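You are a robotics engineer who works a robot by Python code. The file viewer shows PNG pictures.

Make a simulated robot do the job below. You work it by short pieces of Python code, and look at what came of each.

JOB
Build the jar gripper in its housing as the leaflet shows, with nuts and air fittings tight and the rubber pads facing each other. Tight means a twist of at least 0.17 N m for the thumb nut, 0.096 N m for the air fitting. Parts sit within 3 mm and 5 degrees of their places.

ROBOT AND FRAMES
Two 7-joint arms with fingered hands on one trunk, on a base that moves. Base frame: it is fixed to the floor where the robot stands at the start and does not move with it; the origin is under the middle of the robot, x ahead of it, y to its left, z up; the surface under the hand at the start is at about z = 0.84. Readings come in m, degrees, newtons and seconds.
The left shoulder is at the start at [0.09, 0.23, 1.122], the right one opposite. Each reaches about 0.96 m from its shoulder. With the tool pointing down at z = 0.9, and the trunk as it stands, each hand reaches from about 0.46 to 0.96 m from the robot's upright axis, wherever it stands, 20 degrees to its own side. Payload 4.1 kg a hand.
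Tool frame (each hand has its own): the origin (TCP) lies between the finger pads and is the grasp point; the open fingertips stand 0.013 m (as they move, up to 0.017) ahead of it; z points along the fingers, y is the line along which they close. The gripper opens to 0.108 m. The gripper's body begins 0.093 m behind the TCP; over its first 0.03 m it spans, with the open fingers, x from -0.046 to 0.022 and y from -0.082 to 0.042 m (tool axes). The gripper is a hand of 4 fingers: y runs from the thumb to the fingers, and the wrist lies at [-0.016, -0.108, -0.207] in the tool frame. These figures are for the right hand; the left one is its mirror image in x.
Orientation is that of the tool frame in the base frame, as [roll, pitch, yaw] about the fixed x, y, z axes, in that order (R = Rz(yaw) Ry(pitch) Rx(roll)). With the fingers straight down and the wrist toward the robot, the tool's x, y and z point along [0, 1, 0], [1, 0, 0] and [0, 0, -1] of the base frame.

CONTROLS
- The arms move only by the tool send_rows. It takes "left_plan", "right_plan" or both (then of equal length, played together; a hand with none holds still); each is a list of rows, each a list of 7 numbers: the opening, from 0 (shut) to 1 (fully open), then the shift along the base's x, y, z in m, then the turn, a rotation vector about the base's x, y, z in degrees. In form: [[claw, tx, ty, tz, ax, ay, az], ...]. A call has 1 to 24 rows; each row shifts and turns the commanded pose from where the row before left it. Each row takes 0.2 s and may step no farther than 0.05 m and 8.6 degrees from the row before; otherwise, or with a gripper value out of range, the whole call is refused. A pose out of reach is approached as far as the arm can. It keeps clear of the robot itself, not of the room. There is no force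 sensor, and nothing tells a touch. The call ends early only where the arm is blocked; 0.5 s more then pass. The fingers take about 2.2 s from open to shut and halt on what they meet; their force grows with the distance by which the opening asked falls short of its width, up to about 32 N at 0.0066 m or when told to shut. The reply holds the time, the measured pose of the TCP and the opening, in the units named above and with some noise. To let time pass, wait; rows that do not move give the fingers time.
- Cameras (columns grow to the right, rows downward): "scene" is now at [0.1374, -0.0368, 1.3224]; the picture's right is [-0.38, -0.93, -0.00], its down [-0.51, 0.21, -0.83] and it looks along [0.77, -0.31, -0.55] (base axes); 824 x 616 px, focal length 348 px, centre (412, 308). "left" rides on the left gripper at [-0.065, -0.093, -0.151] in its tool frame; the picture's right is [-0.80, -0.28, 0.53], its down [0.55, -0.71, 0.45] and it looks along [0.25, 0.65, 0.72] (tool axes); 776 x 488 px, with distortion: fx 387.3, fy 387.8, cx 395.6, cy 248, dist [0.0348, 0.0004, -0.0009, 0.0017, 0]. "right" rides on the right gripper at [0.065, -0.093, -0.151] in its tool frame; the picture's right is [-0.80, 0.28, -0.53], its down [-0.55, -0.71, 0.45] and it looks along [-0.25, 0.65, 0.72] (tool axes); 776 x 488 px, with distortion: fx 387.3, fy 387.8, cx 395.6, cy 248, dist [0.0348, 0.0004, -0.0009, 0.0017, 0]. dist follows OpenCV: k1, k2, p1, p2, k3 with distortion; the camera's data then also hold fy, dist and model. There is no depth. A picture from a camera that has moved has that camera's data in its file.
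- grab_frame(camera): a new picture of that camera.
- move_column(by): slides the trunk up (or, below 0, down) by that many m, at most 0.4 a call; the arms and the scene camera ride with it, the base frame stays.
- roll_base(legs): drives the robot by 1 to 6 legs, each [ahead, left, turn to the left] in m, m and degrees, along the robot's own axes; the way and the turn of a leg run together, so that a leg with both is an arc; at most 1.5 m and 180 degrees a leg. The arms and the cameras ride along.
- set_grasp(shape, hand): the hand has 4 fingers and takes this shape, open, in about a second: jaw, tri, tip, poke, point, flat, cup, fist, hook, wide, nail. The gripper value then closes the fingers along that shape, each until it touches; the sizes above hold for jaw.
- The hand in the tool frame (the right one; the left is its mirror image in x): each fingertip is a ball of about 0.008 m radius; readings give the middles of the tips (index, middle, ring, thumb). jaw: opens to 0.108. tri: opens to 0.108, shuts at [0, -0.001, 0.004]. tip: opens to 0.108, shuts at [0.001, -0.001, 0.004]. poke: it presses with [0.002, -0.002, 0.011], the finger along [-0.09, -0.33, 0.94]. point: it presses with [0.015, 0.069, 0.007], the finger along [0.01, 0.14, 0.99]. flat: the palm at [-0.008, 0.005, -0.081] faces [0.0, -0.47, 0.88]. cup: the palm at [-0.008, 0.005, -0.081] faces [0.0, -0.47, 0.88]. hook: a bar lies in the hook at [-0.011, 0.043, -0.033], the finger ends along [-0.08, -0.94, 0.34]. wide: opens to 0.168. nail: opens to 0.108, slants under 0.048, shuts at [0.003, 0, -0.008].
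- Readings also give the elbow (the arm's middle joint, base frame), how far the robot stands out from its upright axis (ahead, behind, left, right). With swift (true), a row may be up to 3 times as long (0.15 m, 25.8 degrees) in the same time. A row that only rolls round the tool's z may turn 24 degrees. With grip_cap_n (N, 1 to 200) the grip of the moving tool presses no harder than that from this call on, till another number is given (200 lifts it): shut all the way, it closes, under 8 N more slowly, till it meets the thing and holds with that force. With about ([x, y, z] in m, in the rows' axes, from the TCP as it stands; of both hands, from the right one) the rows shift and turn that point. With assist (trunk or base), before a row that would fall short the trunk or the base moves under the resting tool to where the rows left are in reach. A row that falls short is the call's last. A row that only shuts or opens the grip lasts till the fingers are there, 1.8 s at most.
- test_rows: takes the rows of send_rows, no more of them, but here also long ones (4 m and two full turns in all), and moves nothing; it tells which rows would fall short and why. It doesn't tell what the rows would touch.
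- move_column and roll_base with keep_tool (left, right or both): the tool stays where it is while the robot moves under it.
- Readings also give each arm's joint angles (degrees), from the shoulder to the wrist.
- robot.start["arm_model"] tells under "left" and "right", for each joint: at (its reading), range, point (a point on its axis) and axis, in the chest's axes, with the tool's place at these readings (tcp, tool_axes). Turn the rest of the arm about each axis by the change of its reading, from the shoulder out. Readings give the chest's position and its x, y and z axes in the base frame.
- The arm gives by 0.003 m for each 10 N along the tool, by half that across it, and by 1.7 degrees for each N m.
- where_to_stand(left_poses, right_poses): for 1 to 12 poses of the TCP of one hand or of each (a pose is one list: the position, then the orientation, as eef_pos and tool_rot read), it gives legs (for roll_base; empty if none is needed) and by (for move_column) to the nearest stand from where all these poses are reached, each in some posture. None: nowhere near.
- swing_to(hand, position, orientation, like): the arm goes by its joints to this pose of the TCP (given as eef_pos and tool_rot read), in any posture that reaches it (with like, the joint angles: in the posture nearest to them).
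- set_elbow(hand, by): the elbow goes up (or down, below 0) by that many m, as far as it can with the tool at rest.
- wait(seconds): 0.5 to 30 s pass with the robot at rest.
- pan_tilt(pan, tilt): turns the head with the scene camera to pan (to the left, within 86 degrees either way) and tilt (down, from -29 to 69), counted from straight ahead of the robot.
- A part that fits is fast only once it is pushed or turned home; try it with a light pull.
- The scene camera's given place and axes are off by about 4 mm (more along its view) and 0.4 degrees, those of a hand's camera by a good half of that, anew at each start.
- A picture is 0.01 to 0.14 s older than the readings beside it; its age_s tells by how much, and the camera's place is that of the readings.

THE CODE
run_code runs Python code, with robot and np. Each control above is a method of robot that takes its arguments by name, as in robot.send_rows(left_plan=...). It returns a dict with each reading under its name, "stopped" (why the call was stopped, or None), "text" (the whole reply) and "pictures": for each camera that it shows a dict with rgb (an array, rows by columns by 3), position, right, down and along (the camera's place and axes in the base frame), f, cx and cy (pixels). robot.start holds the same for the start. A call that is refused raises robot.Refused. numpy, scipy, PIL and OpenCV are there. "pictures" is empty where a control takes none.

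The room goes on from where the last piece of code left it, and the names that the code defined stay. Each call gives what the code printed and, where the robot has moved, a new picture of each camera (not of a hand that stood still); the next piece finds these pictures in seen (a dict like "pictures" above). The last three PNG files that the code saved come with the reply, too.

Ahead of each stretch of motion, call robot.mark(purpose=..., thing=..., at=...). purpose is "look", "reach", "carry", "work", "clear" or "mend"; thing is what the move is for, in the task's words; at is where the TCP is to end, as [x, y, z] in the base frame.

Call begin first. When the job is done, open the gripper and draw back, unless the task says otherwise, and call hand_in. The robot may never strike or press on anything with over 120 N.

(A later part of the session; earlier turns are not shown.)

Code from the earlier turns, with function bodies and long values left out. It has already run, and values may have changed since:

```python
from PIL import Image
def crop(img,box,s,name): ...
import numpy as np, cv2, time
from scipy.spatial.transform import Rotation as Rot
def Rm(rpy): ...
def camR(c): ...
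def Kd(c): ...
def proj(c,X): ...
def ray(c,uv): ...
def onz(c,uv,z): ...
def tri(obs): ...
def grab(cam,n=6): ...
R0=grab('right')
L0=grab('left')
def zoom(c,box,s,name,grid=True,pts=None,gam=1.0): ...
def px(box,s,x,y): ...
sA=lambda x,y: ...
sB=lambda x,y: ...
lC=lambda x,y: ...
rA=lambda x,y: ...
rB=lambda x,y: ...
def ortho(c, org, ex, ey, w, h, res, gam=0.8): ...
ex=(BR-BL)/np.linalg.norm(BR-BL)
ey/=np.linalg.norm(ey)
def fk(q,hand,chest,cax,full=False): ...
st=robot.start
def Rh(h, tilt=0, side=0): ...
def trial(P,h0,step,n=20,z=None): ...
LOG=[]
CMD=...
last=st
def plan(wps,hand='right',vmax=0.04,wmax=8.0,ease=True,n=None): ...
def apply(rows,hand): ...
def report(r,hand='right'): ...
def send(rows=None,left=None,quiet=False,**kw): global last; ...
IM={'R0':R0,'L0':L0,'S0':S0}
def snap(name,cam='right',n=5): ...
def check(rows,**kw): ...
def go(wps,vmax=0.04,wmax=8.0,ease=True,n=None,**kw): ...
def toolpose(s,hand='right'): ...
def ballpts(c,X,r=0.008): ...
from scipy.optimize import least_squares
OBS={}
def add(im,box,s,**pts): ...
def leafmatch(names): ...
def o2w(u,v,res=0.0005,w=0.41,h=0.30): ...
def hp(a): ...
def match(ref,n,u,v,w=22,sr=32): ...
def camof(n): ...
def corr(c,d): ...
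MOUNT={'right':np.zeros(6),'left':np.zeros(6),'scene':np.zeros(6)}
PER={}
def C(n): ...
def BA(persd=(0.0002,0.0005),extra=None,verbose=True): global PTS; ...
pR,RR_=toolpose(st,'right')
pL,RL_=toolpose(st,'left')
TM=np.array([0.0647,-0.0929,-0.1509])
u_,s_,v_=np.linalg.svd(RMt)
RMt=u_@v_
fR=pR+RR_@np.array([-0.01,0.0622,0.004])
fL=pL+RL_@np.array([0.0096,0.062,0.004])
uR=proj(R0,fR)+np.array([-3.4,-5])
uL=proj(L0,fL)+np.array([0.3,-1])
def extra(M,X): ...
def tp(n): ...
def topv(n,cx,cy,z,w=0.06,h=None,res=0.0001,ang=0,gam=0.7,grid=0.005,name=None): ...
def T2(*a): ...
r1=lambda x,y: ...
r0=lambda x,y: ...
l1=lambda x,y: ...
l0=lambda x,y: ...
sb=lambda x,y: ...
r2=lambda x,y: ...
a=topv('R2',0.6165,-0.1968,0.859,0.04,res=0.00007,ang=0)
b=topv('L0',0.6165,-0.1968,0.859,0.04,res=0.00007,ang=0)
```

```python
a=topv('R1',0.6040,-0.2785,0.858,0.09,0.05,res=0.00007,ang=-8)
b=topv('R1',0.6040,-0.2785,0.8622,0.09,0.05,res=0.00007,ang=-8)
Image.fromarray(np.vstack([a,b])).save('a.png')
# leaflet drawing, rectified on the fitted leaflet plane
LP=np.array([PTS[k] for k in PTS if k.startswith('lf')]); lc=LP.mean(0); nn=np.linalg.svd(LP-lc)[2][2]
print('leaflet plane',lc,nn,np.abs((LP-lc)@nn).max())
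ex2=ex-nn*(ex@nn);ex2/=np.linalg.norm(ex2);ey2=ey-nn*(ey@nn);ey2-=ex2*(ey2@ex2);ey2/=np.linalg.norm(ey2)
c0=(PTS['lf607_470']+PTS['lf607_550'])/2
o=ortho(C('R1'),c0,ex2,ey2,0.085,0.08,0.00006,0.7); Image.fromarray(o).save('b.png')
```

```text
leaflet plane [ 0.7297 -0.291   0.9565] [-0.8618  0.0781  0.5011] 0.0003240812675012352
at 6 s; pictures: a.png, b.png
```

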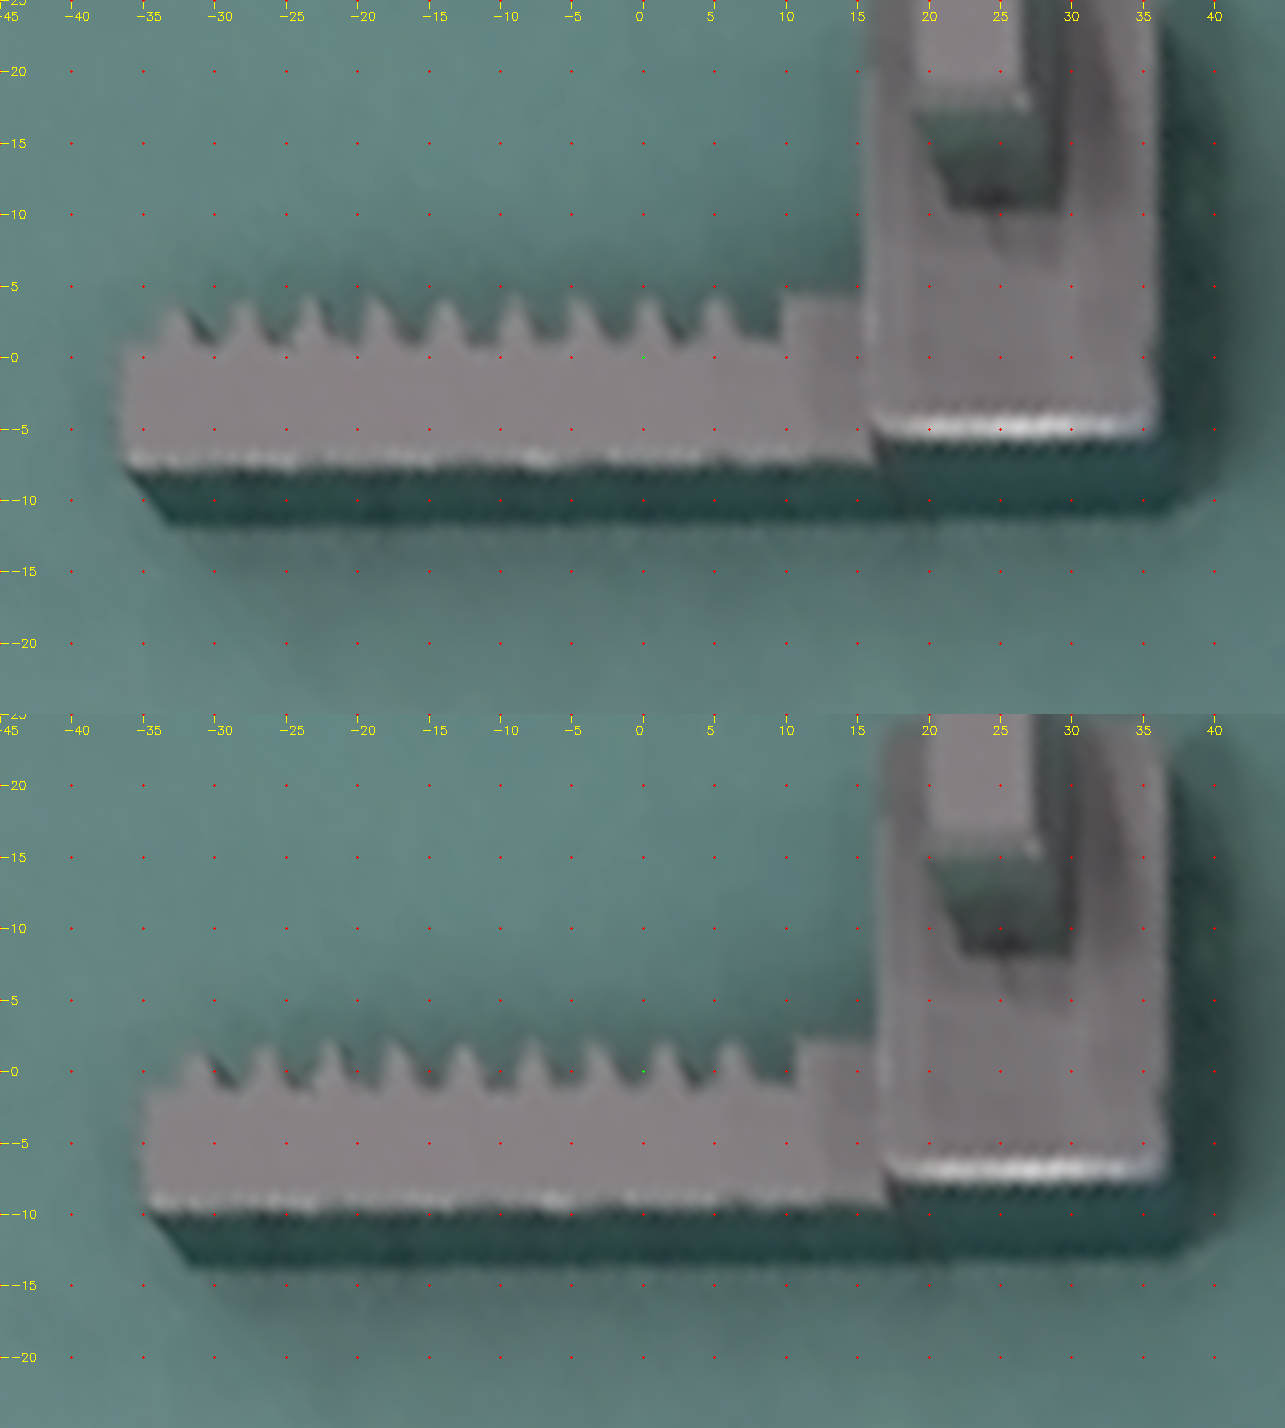

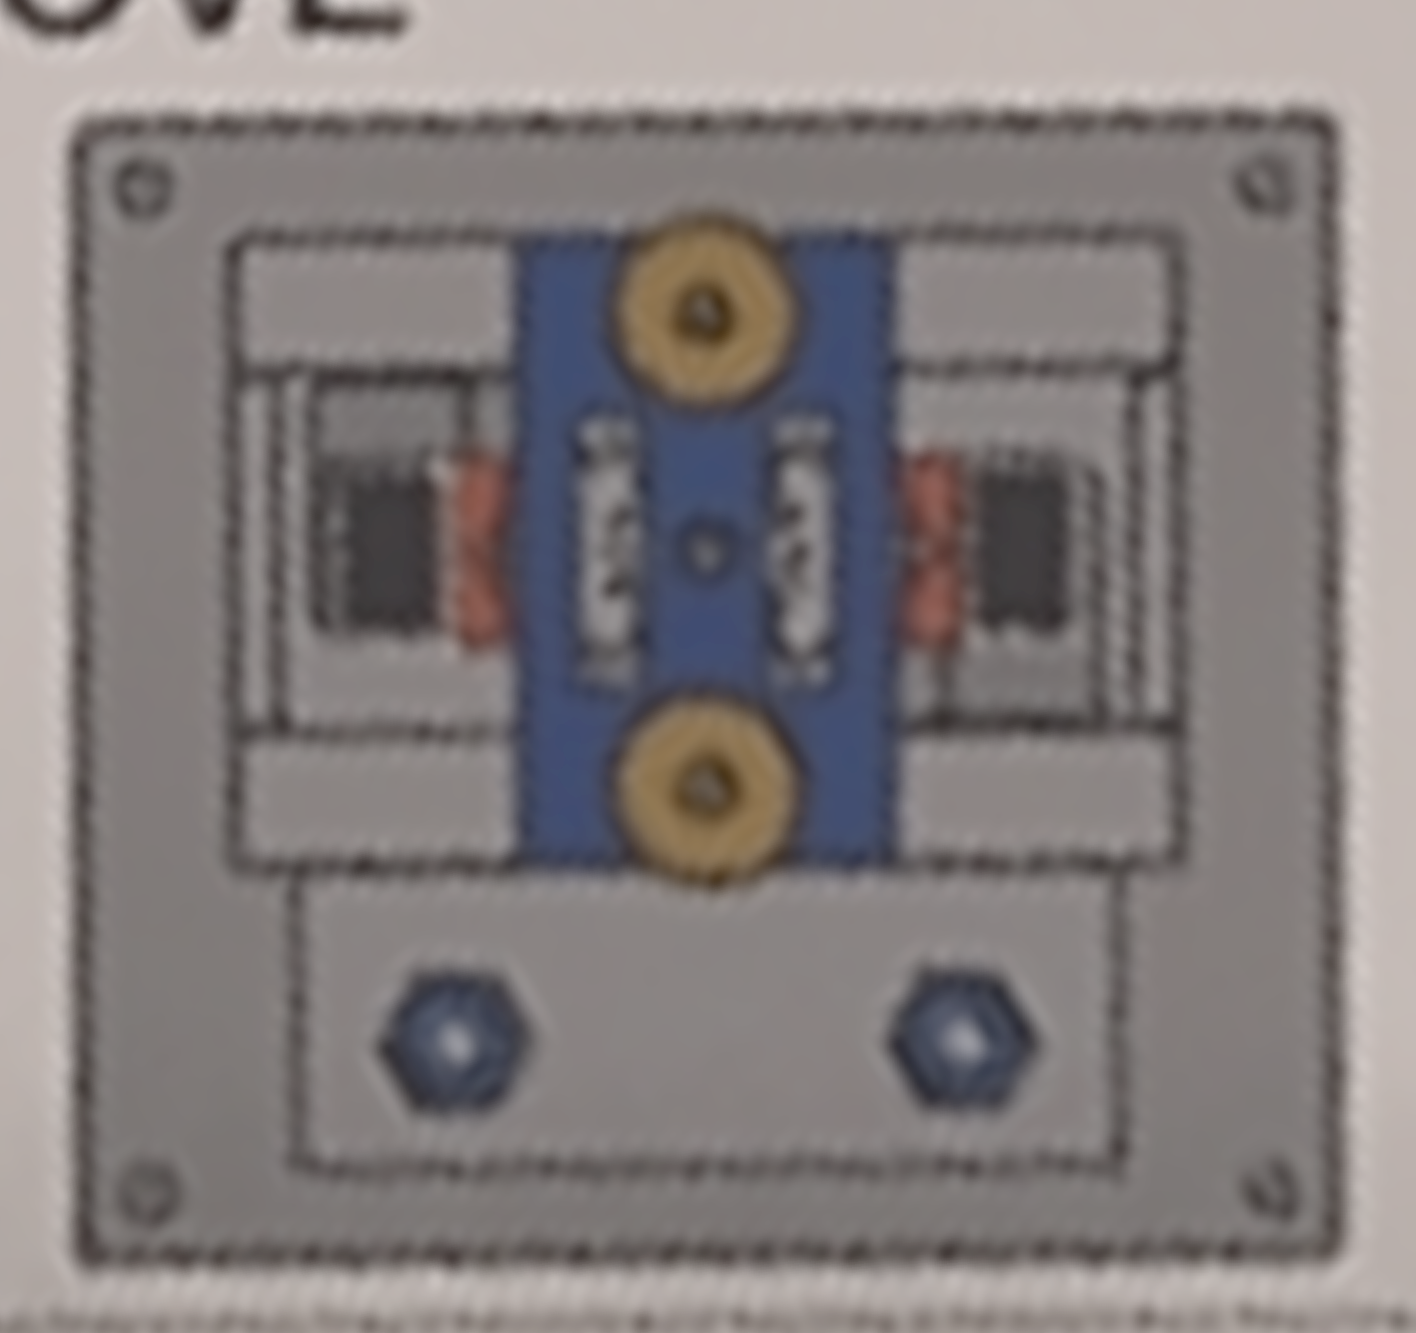

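```python
def meas():
    c=robot.grab_frame(camera='right')['pictures']['right']; R=camR(c)@RMt.T; return c['position']-R@TM,R
def sync(rot=False):
    p,R=meas(); e=p-CMD['right']['p']; CMD['right']['p']=p
    er=np.degrees(Rot.from_matrix(R@CMD['right']['R'].T).as_rotvec())
    if rot: CMD['right']['R']=R
    print('sync',p,'shift mm',(e*1e3).round(2),'rot',er.round(2)); return p,R
def grip(g,cap,n=1):
    r=send([[g,0,0,0,0,0,0]]*n,grip_cap_n=cap); print(r['right_fingertips']); return r
sync()
R=Rh(-5); T=np.array([0.6165,-0.1968,0.862])-0.00115*R[:,1]+0.0005*R[:,0]
robot.mark(purpose='reach',thing='gear',at=T.tolist())
r=go([(T+[0,0,0.025],R,0.38),(T,R,0.36)],vmax=0.02)
print(meas()[0]-T, r['right_fingertips'])
snap('R3'); zoom(IM['R3'],(300,230,480,420),6,'a.png',gam=0.6);
```

```text
sync [ 0.612  -0.1941  0.9443] shift mm [-0.96  2.91 -0.68] rot [ 0.18  0.1  -0.08]
t 7.7 stop None pos [ 0.6151 -0.1974  0.8647] err mm [-0.3 -1.2  2.7] rot err [ 0.2  0.1 -0.1] w 0.0392 q [51.7, 55.4, -52.5, 127.6, 39.5, -92.2, 78.1] elb [0.3485, -0.4978, 0.9904]
[ 0.     -0.0002  0.0026] [[0.0086, 0.0265, 0.0048], [-0.0101, 0.0269, 0.004], [-0.0271, -0.007, -0.0601], [-0.0018, -0.0272, 0.0029]]
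at 8 s; pictures: scene, right, a.png
```

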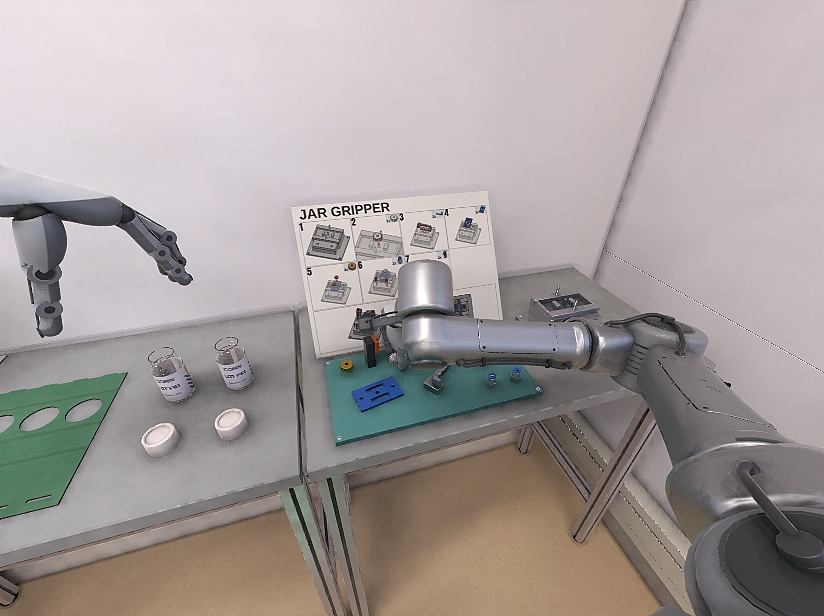

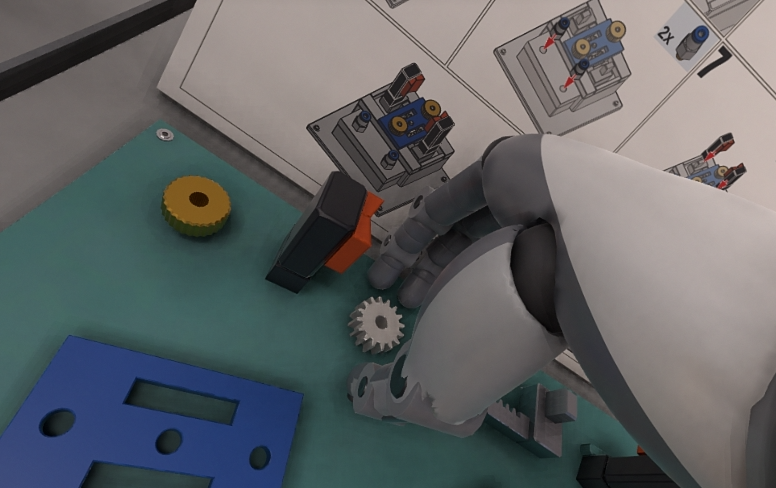

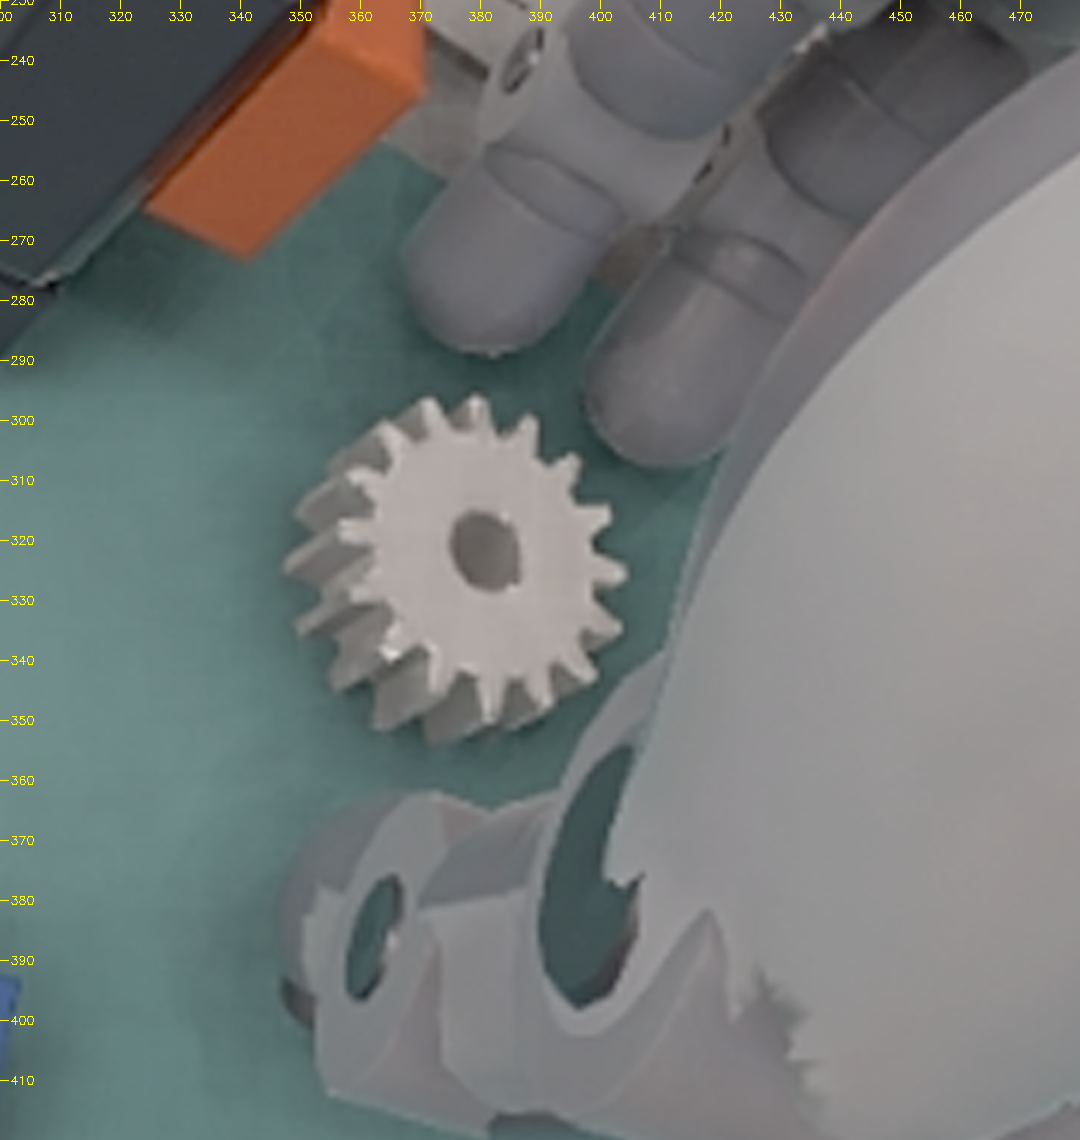

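```python
r=send([[0.36,0,0,0.0026,0,0,0],[0,0,0,0,0,0,0]],grip_cap_n=10); print(r['right_fingertips'], meas()[0])
snap('R4'); zoom(IM['R4'],(300,230,480,420),6,'a.png',gam=0.6);
```

```text
t 9.4 stop None pos [ 0.6141 -0.1985  0.8668] err mm [-1.3 -2.3  2.2] rot err [ 0.2  0.1 -0.1] w 0.0165 q [51.8, 55.6, -52.3, 127.8, 39.8, -92.2, 78.1] elb [0.3471, -0.501, 0.9918]
[[0.0088, 0.0128, 0.005], [-0.0098, 0.0134, 0.0044], [-0.027, -0.0072, -0.0602], [-0.0011, -0.0201, 0.0032]] [ 0.6145 -0.1991  0.8682]
at 9 s; pictures: scene, right, a.png
```

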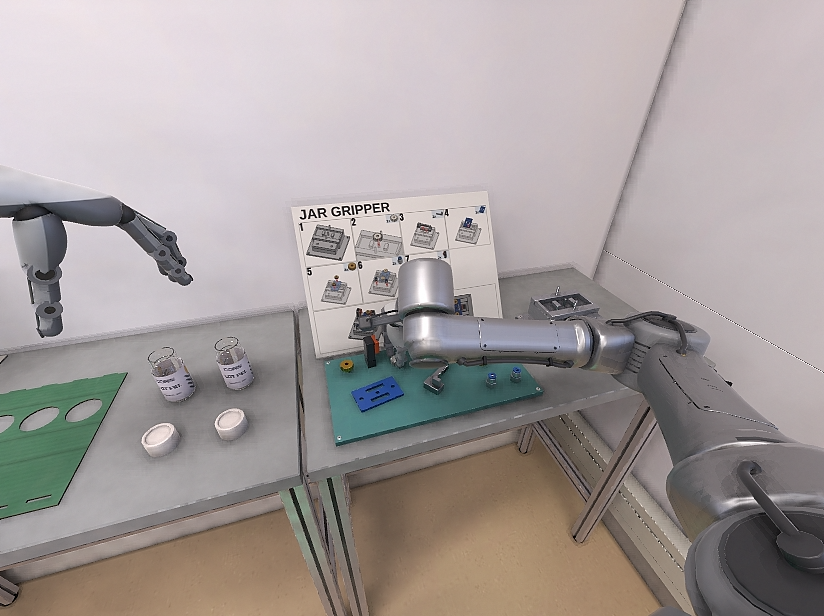

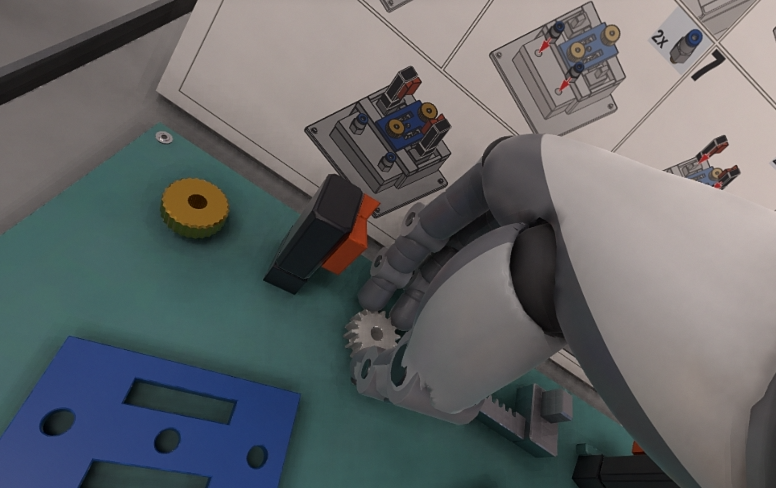

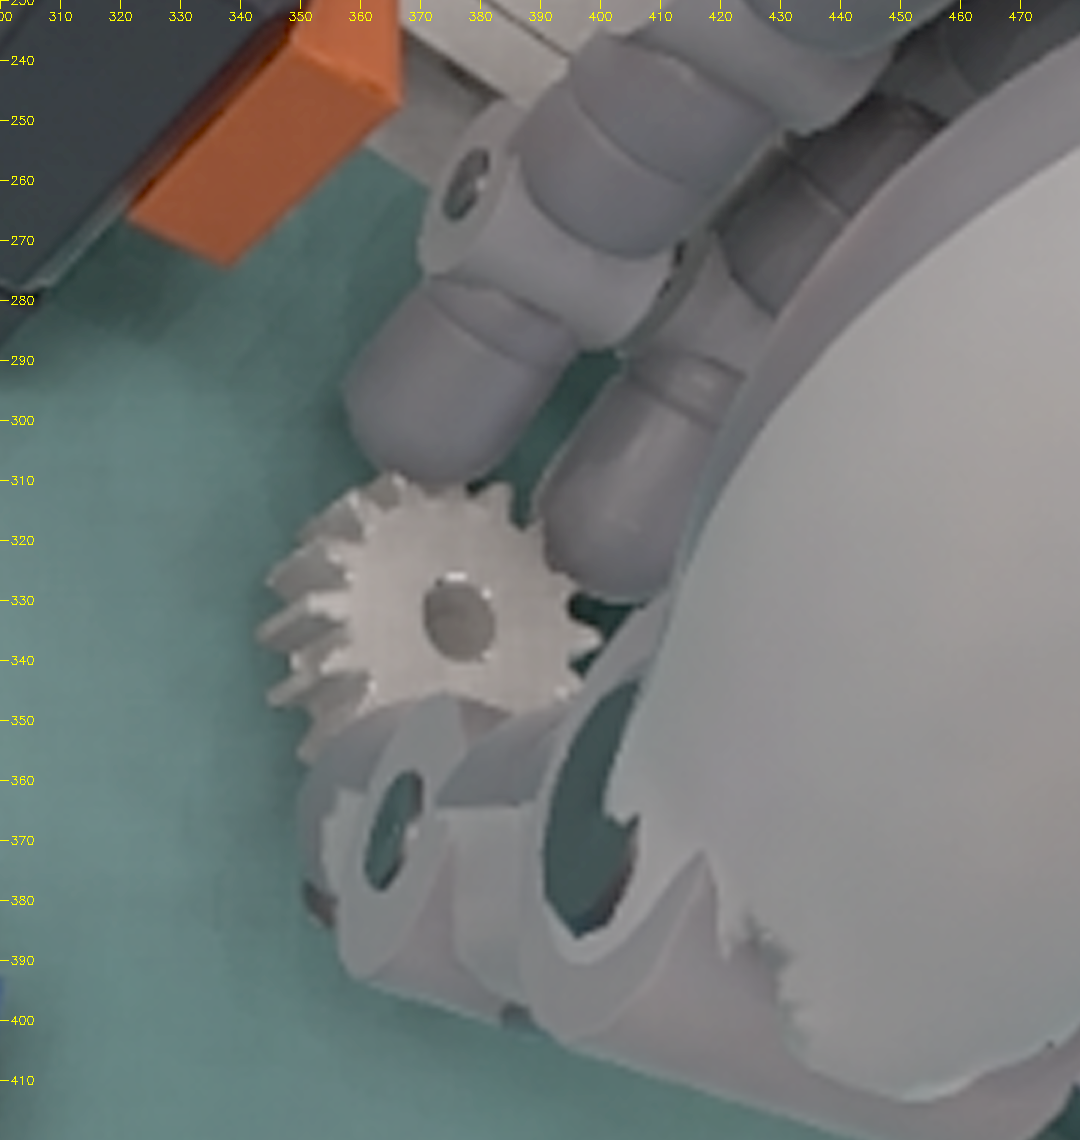

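```python
ZU=(np.array([0,-1.,0]),np.array([1.,0,0]))
LM={}  # name -> (ref image, ex, ey, half size)
def pick_ref(k):
    ns=[n for n in OBS[k] if n[0]=='R'] or list(OBS[k])
    return min(ns,key=lambda n:np.linalg.norm(C(n)['position']-PTS[k]))
for k in PTS:
    if k.startswith('lf'): LM[k]=(pick_ref(k),ex2,ey2,0.011)
for k,hs in dict(mat_fl=.004,mat_fr=.004,mat_nr=.004,nutL=.007,nutR=.007,cov_h0=.006,cov_h1=.006,cov_h2=.006,fit1=.006,fit2=.006,h_fl=.004,h_nr=.004,port1=.007,port2=.007).items(): LM[k]=(pick_ref(k),*ZU,hs)
def gray(o): return cv2.cvtColor(o,cv2.COLOR_RGB2GRAY).astype(np.float32)
def lmatch(n,k,sr=0.004,thr=0.85):
    ref,e1,e2,hs=LM[k]; c=C(n); X=PTS[k]
    if (X-c['position'])@c['along']<0.05: return None
    cs=proj(c,np.array([X+a*hs*e1+b*hs*e2 for a in(-1,1) for b in(-1,1)]))
    Hh,Ww=c['rgb'].shape[:2]
    if cs.min()<2 or cs[:,0].max()>Ww-3 or cs[:,1].max()>Hh-3: return None
    res=hs/24; m_=int(np.ceil(sr/res)); cr=C(ref)
    # template centred on the reference's own observation
    nrm=np.cross(e1,e2); v=ray(cr,OBS[k][ref]); Xr=cr['position']+v*((X-cr['position'])@nrm)/(v@nrm)
    T=gray(ortho(cr,Xr,e1,e2,48.01*res,48.01*res,res,1)); Wd=gray(ortho(c,X,e1,e2,(48.01+2*m_)*res,(48.01+2*m_)*res,res,1))
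    f=lambda a:cv2.GaussianBlur(a,(0,0),1.5)
    m=cv2.matchTemplate(f(Wd),f(T),cv2.TM_CCOEFF_NORMED); j,i=np.unravel_index(m.argmax(),m.shape)
    if m.max()<thr or i in(0,m.shape[1]-1) or j in(0,m.shape[0]-1): return None
    dx=0.5*(m[j,i-1]-m[j,i+1])/(m[j,i-1]-2*m[j,i]+m[j,i+1]); dy=0.5*(m[j-1,i]-m[j+1,i])/(m[j-1,i]-2*m[j,i]+m[j+1,i])
    return proj(c,X+(i+dx-m_)*res*e1-(j+dy-m_)*res*e2)
def locate(n,sd=(0.0006,0.0015),store=True,thr=0.85):
    PER.pop(n,None)
    ob={k:lmatch(n,k,thr=thr) for k in LM if k in PTS}; ob={k:v for k,v in ob.items() if v is not None}
    base=C(n)
    for it in range(2):
        ks=list(ob)
        if not ks: print('no landmarks'); return
        X=np.array([PTS[k] for k in ks]);U=np.array([ob[k] for k in ks])
        s=least_squares(lambda d:np.r_[((proj(corr(base,d),X)-U)/0.25).ravel(),d/np.repeat(sd,3)],np.zeros(6),loss='soft_l1',f_scale=2,x_scale=1e-3)
        e=proj(corr(base,s.x),X)-U
        ob={k:ob[k] for k,x in zip(ks,e) if np.abs(x).max()<1.0}
    PER[n]=s.x
    if store:
        for k,v in ob.items(): OBS[k][n]=v
    print(n,'n',len(ob),[k for k in ob if not k.startswith('lf')],'rms',np.sqrt((e**2).mean()).round(2),'tcp raw',tp(n)[0],'vis-raw mm',((tv(n)[0]-tp(n)[0])*1e3).round(2),'rot',np.degrees(s.x[3:]).round(2))
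def tv(n):
    c=C(n); m=MOUNT['right']; R=camR(c)@(RMt@Rot.from_rotvec(m[3:]).as_matrix()).T; return c['position']-R@(TM+RMt@m[:3]),R
for n in ['R3','R4']: locate(n)
print(tv('R2')[0]-tp('R2')[0])
a=topv('R3',0.6165,-0.1968,0.859,0.04,res=0.00007); b=topv('R4',0.6165,-0.1968,0.859,0.04,res=0.00007)
Image.fromarray(np.hstack([a,b])).save('a.png')
for l in LOG: print(l[0]['time'],l[0]['chest position'],l[0]['chest axes'],l[0]['robot x, y, heading'],l[0]['right_eef_pos'],l[0]['left_eef_pos'])
```

```text
R3 n 15 ['mat_fl', 'nutL', 'cov_h0', 'cov_h1', 'cov_h2'] rms 0.22 tcp raw [ 0.6154 -0.1964  0.8646] vis-raw mm [-0.49 -1.02 -1.2 ] rot [ 0.03 -0.05  0.07]
R4 n 15 ['mat_fl', 'nutL', 'cov_h0', 'cov_h1', 'cov_h2'] rms 0.24 tcp raw [ 0.6145 -0.1991  0.8682] vis-raw mm [ 0.11  1.31 -2.28] rot [ 0.16 -0.05 -0.05]
[-0.0002  0.0002  0.0002]
3.8 [0.0034, -0.0007, 1.0907] [[1.0, 0.0001, -0.0037], [-0.0001, 1.0, 0.0009], [0.0037, -0.0009, 1.0]] [-0.002, -0.0044, 0.1] [0.511, -0.4122, 1.0481] [0.5416, 0.1368, 1.1181]
5.9 [0.0043, -0.0006, 1.0914] [[1.0, 0.0001, -0.0041], [-0.0001, 1.0, 0.0], [0.0041, 0.0, 1.0]] [-0.002, -0.0044, 0.1] [0.6114, -0.1941, 0.9454] [0.5402, 0.1365, 1.1178]
7.7 [0.0044, -0.0006, 1.0916] [[1.0, 0.0, -0.0042], [0.0, 1.0, 0.0], [0.0042, 0.0, 1.0]] [-0.002, -0.0044, 0.1] [0.6151, -0.1974, 0.8647] [0.5404, 0.1365, 1.1178]
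9.4 [0.0043, -0.0006, 1.0916] [[1.0, 0.0, -0.0041], [0.0, 1.0, 0.0], [0.0041, 0.0, 1.0]] [-0.002, -0.0044, 0.1] [0.6141, -0.1985, 0.8668] [0.5403, 0.1365, 1.1177]
at 9 s; pictures: a.png
```

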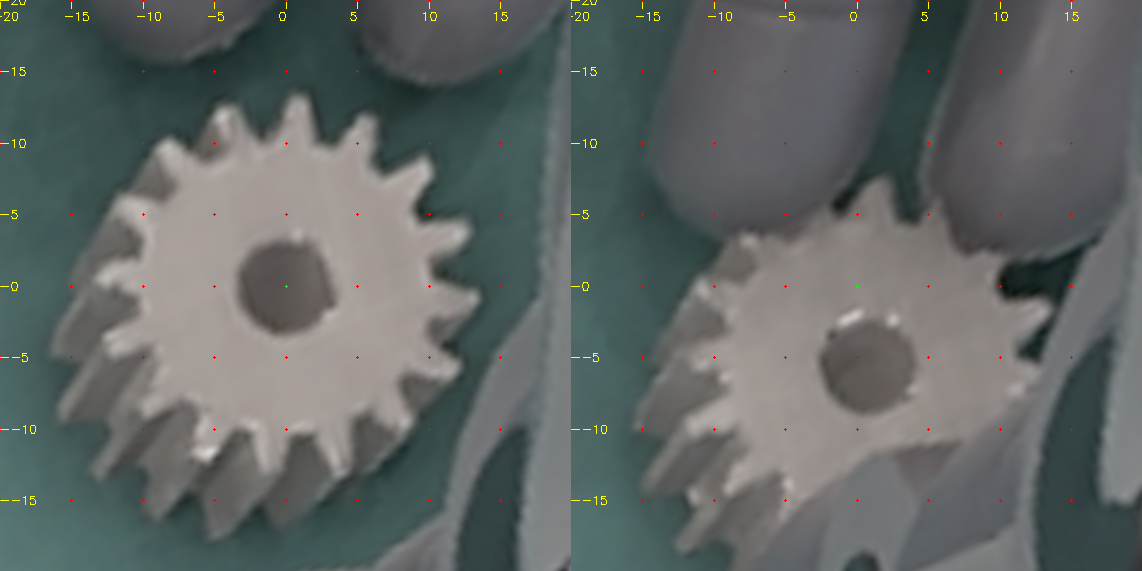

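```python
CMD['right']['p']=tv('R4')[0]
for k in ['gear']: OBS[k]={n:v for n,v in OBS[k].items()}
robot.mark(purpose='mend',thing='gear',at=[0.6131,-0.1977,0.8622])
r=send([[0.37,0,0,0,0,0,0],[0.37,-0.0015,0.0001,-0.0037,0,0,0],[0.37,0,0,0,0,0,0],[0,0,0,0,0,0,0]],grip_cap_n=10); print(r['right_fingertips'])
snap('R5'); locate('R5'); print(tv('R5')[0])
a=zoom(IM['R5'],(320,260,440,400),6,None,gam=0.6); b=topv('R5',0.612,-0.1976,0.859,0.042,res=0.00005)
Image.fromarray(np.hstack([a,b[:840]])).save('a.png')
```

```text
t 12.1 stop None pos [ 0.6138 -0.1971  0.8631] err mm [0.7 0.6 0.9] rot err [ 0.2  0.1 -0.1] w 0.0198 q [51.4, 55.5, -52.6, 127.9, 39.3, -92.1, 78.3] elb [0.3465, -0.4994, 0.9873]
[[0.0094, 0.0151, 0.0038], [-0.0096, 0.017, 0.0034], [-0.027, -0.0072, -0.0602], [-0.0017, -0.0197, 0.0032]]
R5 n 15 ['mat_fl', 'nutL', 'cov_h0', 'cov_h1', 'cov_h2'] rms 0.22 tcp raw [ 0.6132 -0.1965  0.8648] vis-raw mm [-0.04 -0.72 -2.29] rot [-0.01 -0.06  0.11]
[ 0.6131 -0.1973  0.8625]
at 12 s; pictures: scene, right, a.png
```

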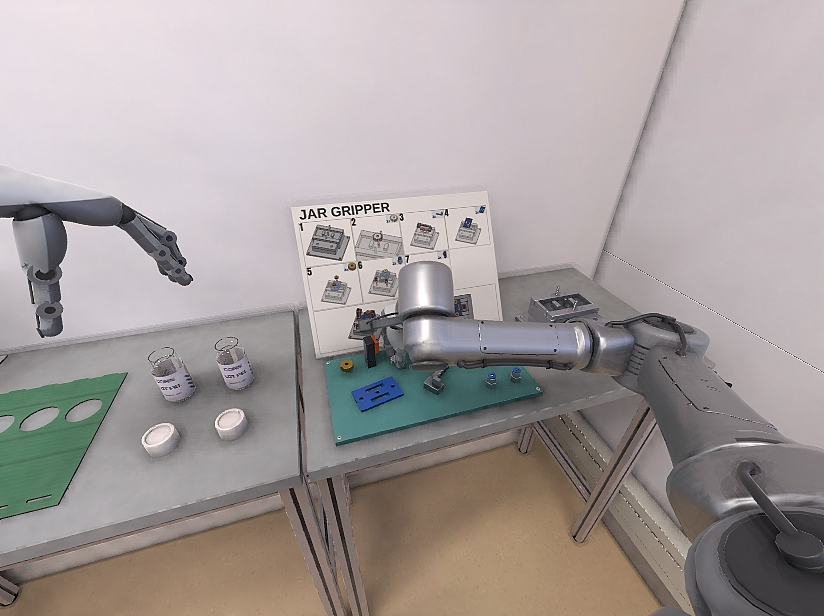

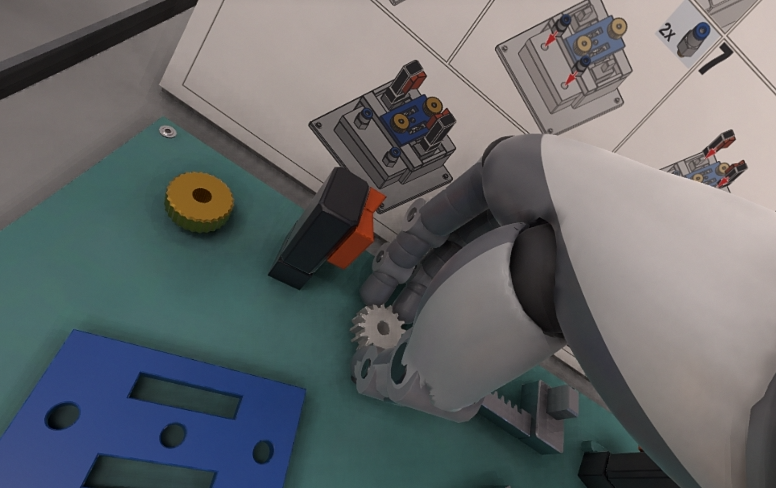

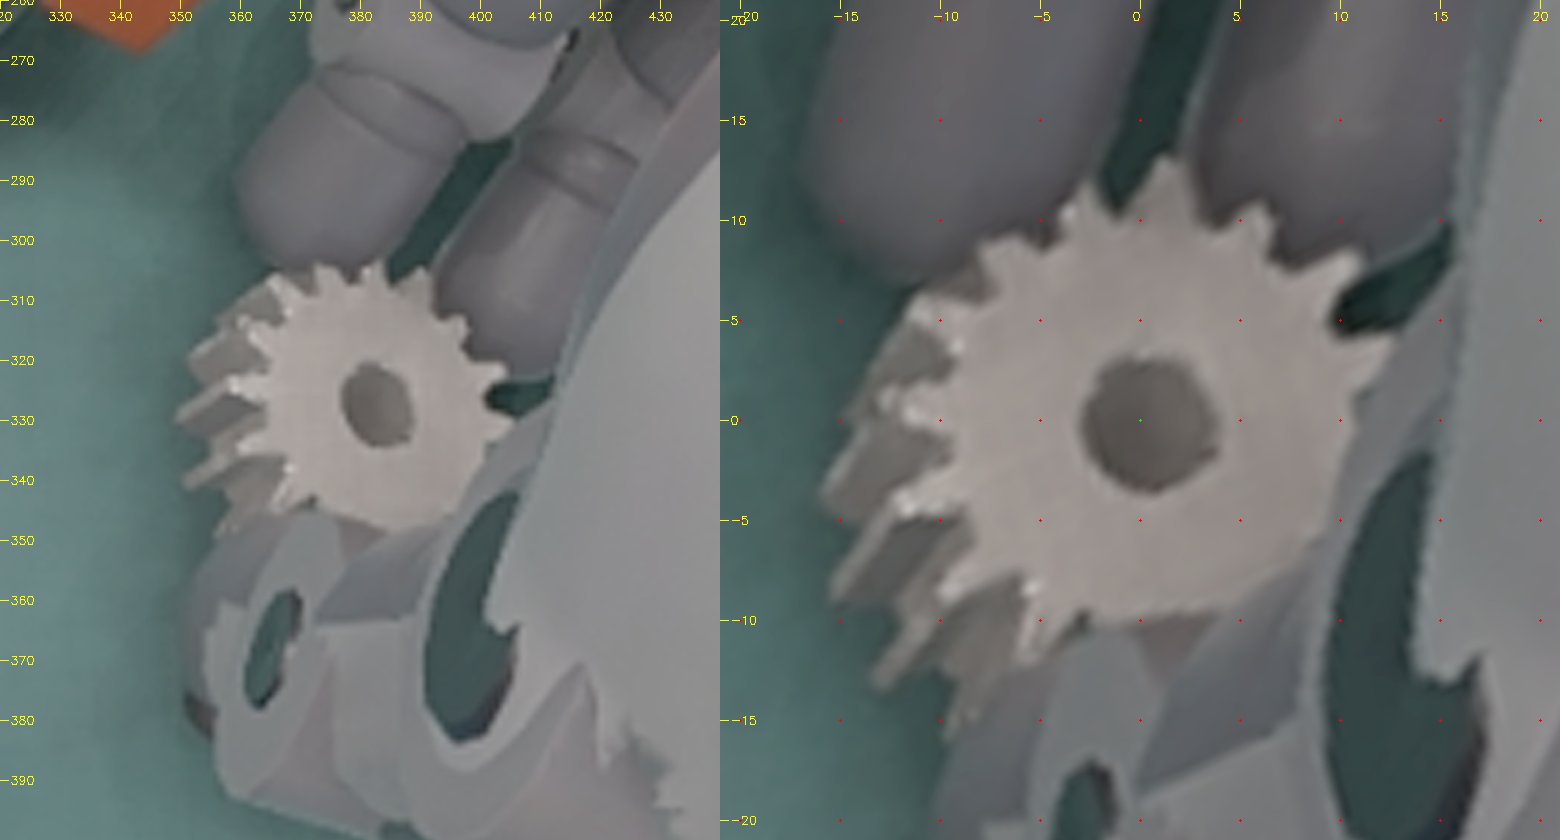

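```python
sa=lambda x,y:('S0',(505,275),11,x,y); ra=lambda x,y:('R0',(230,240),7,x,y)
for k,a in dict(studF=[sa(573,128),ra(950,293)],studN=[sa(775,286),ra(809,542)],axle=[sa(650,265),ra(853,436)],wnl=[sa(506,452),ra(468,419)],wnr=[sa(1026,358),ra(1010,803)],wfl=[sa(274,243),ra(685,117)],wfr=[sa(765,152),ra(1165,470)]).items(): print(k,T2(*a))
CMD['right']['p']=tv('R5')[0]
p5,R5=tv('R5'); gear_t=R5.T@(np.array([0.6118,-0.1981,0.859])-p5); print('gear top in tool',gear_t)
del PTS['gear']; del OBS['gear']
robot.mark(purpose='carry',thing='gear',at=[0.598,-0.583,0.985])
p=CMD['right']['p']
r=go([(p+[0,0,0.02],None,0)],vmax=0.01,n=2,ease=False,quiet=True) if False else None
rows=plan([(p+[0,0,0.03],None,0),(p+[-0.01,-0.02,0.09],None,0),((0.595,-0.40,0.985),Rh(-11),0),((0.598,-0.583,0.985),Rh(-16.7),0)],vmax=0.035)
assert check(rows); r=send(rows)
snap('R6'); locate('R6',store=False); zoom(IM['R6'],(150,150,480,488),4,'a.png',gam=0.7);
```

```text
studF (array([ 0.6265, -0.5868,  0.9289]), [array([0.4, 0.3]), array([ 0.1, -0.8])])
studN (array([ 0.5662, -0.5815,  0.9291]), [array([0.1, 0. ]), array([ 0. , -0.1])])
axle (array([ 0.5982, -0.5852,  0.9138]), [array([0.2, 0.1]), array([ 0. , -0.3])])
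wnl (array([ 0.5653, -0.5236,  0.9062]), [array([0., 0.]), array([ 0. , -0.1])])
wnr (array([ 0.5557, -0.6429,  0.9042]), [array([-0.1, -0. ]), array([-0. ,  0.1])])
wfl (array([ 0.644 , -0.5316,  0.9046]), [array([0.1, 0.1]), array([ 0. , -0.2])])
wfr (array([ 0.6331, -0.6491,  0.9068]), [array([0., 0.]), array([ 0., -0.])])
gear top in tool [-0.001  -0.0012  0.0035]
t 16.1 stop None pos [ 0.5986 -0.5845  0.9861] err mm [ 0.6 -1.5  1.1] rot err [ 0.1  0.2 -0. ] w 0.0148 q [30.3, 96.1, -24.2, 106.8, 73.6, -64.5, 44.7] elb [0.1511, -0.6113, 1.1487]
R6 n 2 ['mat_fr', 'port1'] rms 0.09 tcp raw [ 0.5983 -0.5835  0.9863] vis-raw mm [-0.   -2.11 -1.09] rot [-0.06  0.18 -0.06]
at 16 s; pictures: scene, right, a.png
```

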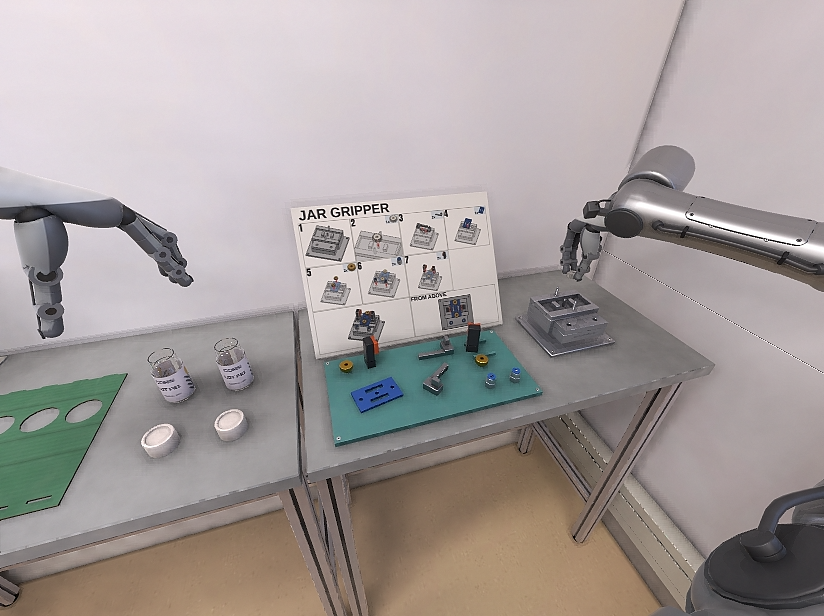

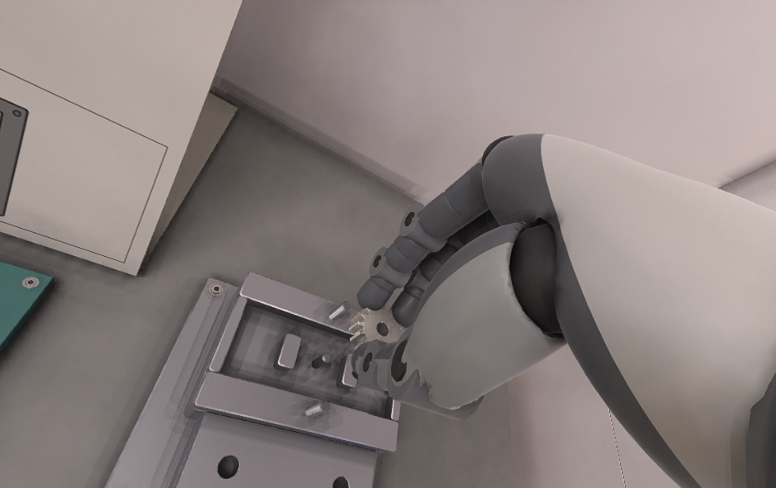

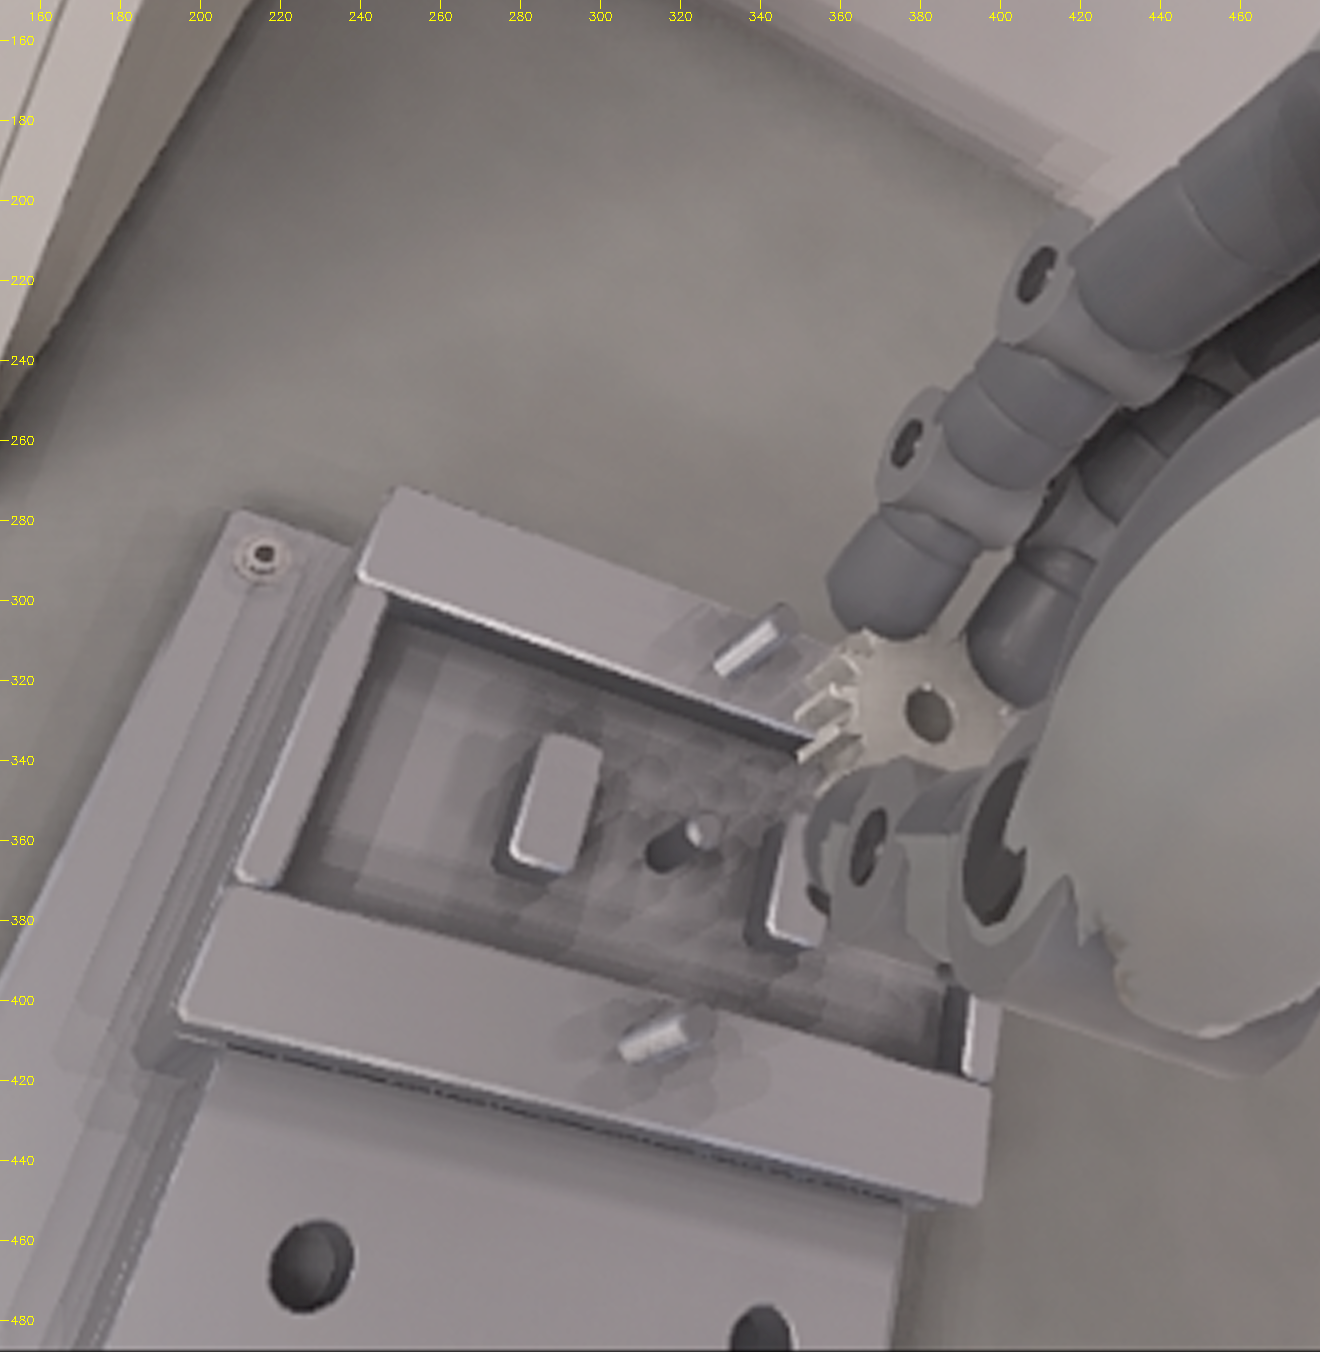

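```python
print(last['right_fingertips'])
snap('S6','scene',2)
zoom(IM['R6'],(270,280,420,430),9,'a.png',gam=0.7)
zoom(IM['S6'],(530,235,620,330),12,'b.png',gam=0.8)
zoom(IM['R6'],(0,60,260,330),4,'c.png',gam=0.7);
```

```text
[[0.0104, 0.0135, 0.0043], [-0.0087, 0.0156, 0.004], [-0.0267, -0.0055, -0.0714], [0.0003, -0.0168, 0.0031]]
at 16 s; pictures: a.png, b.png, c.png
```

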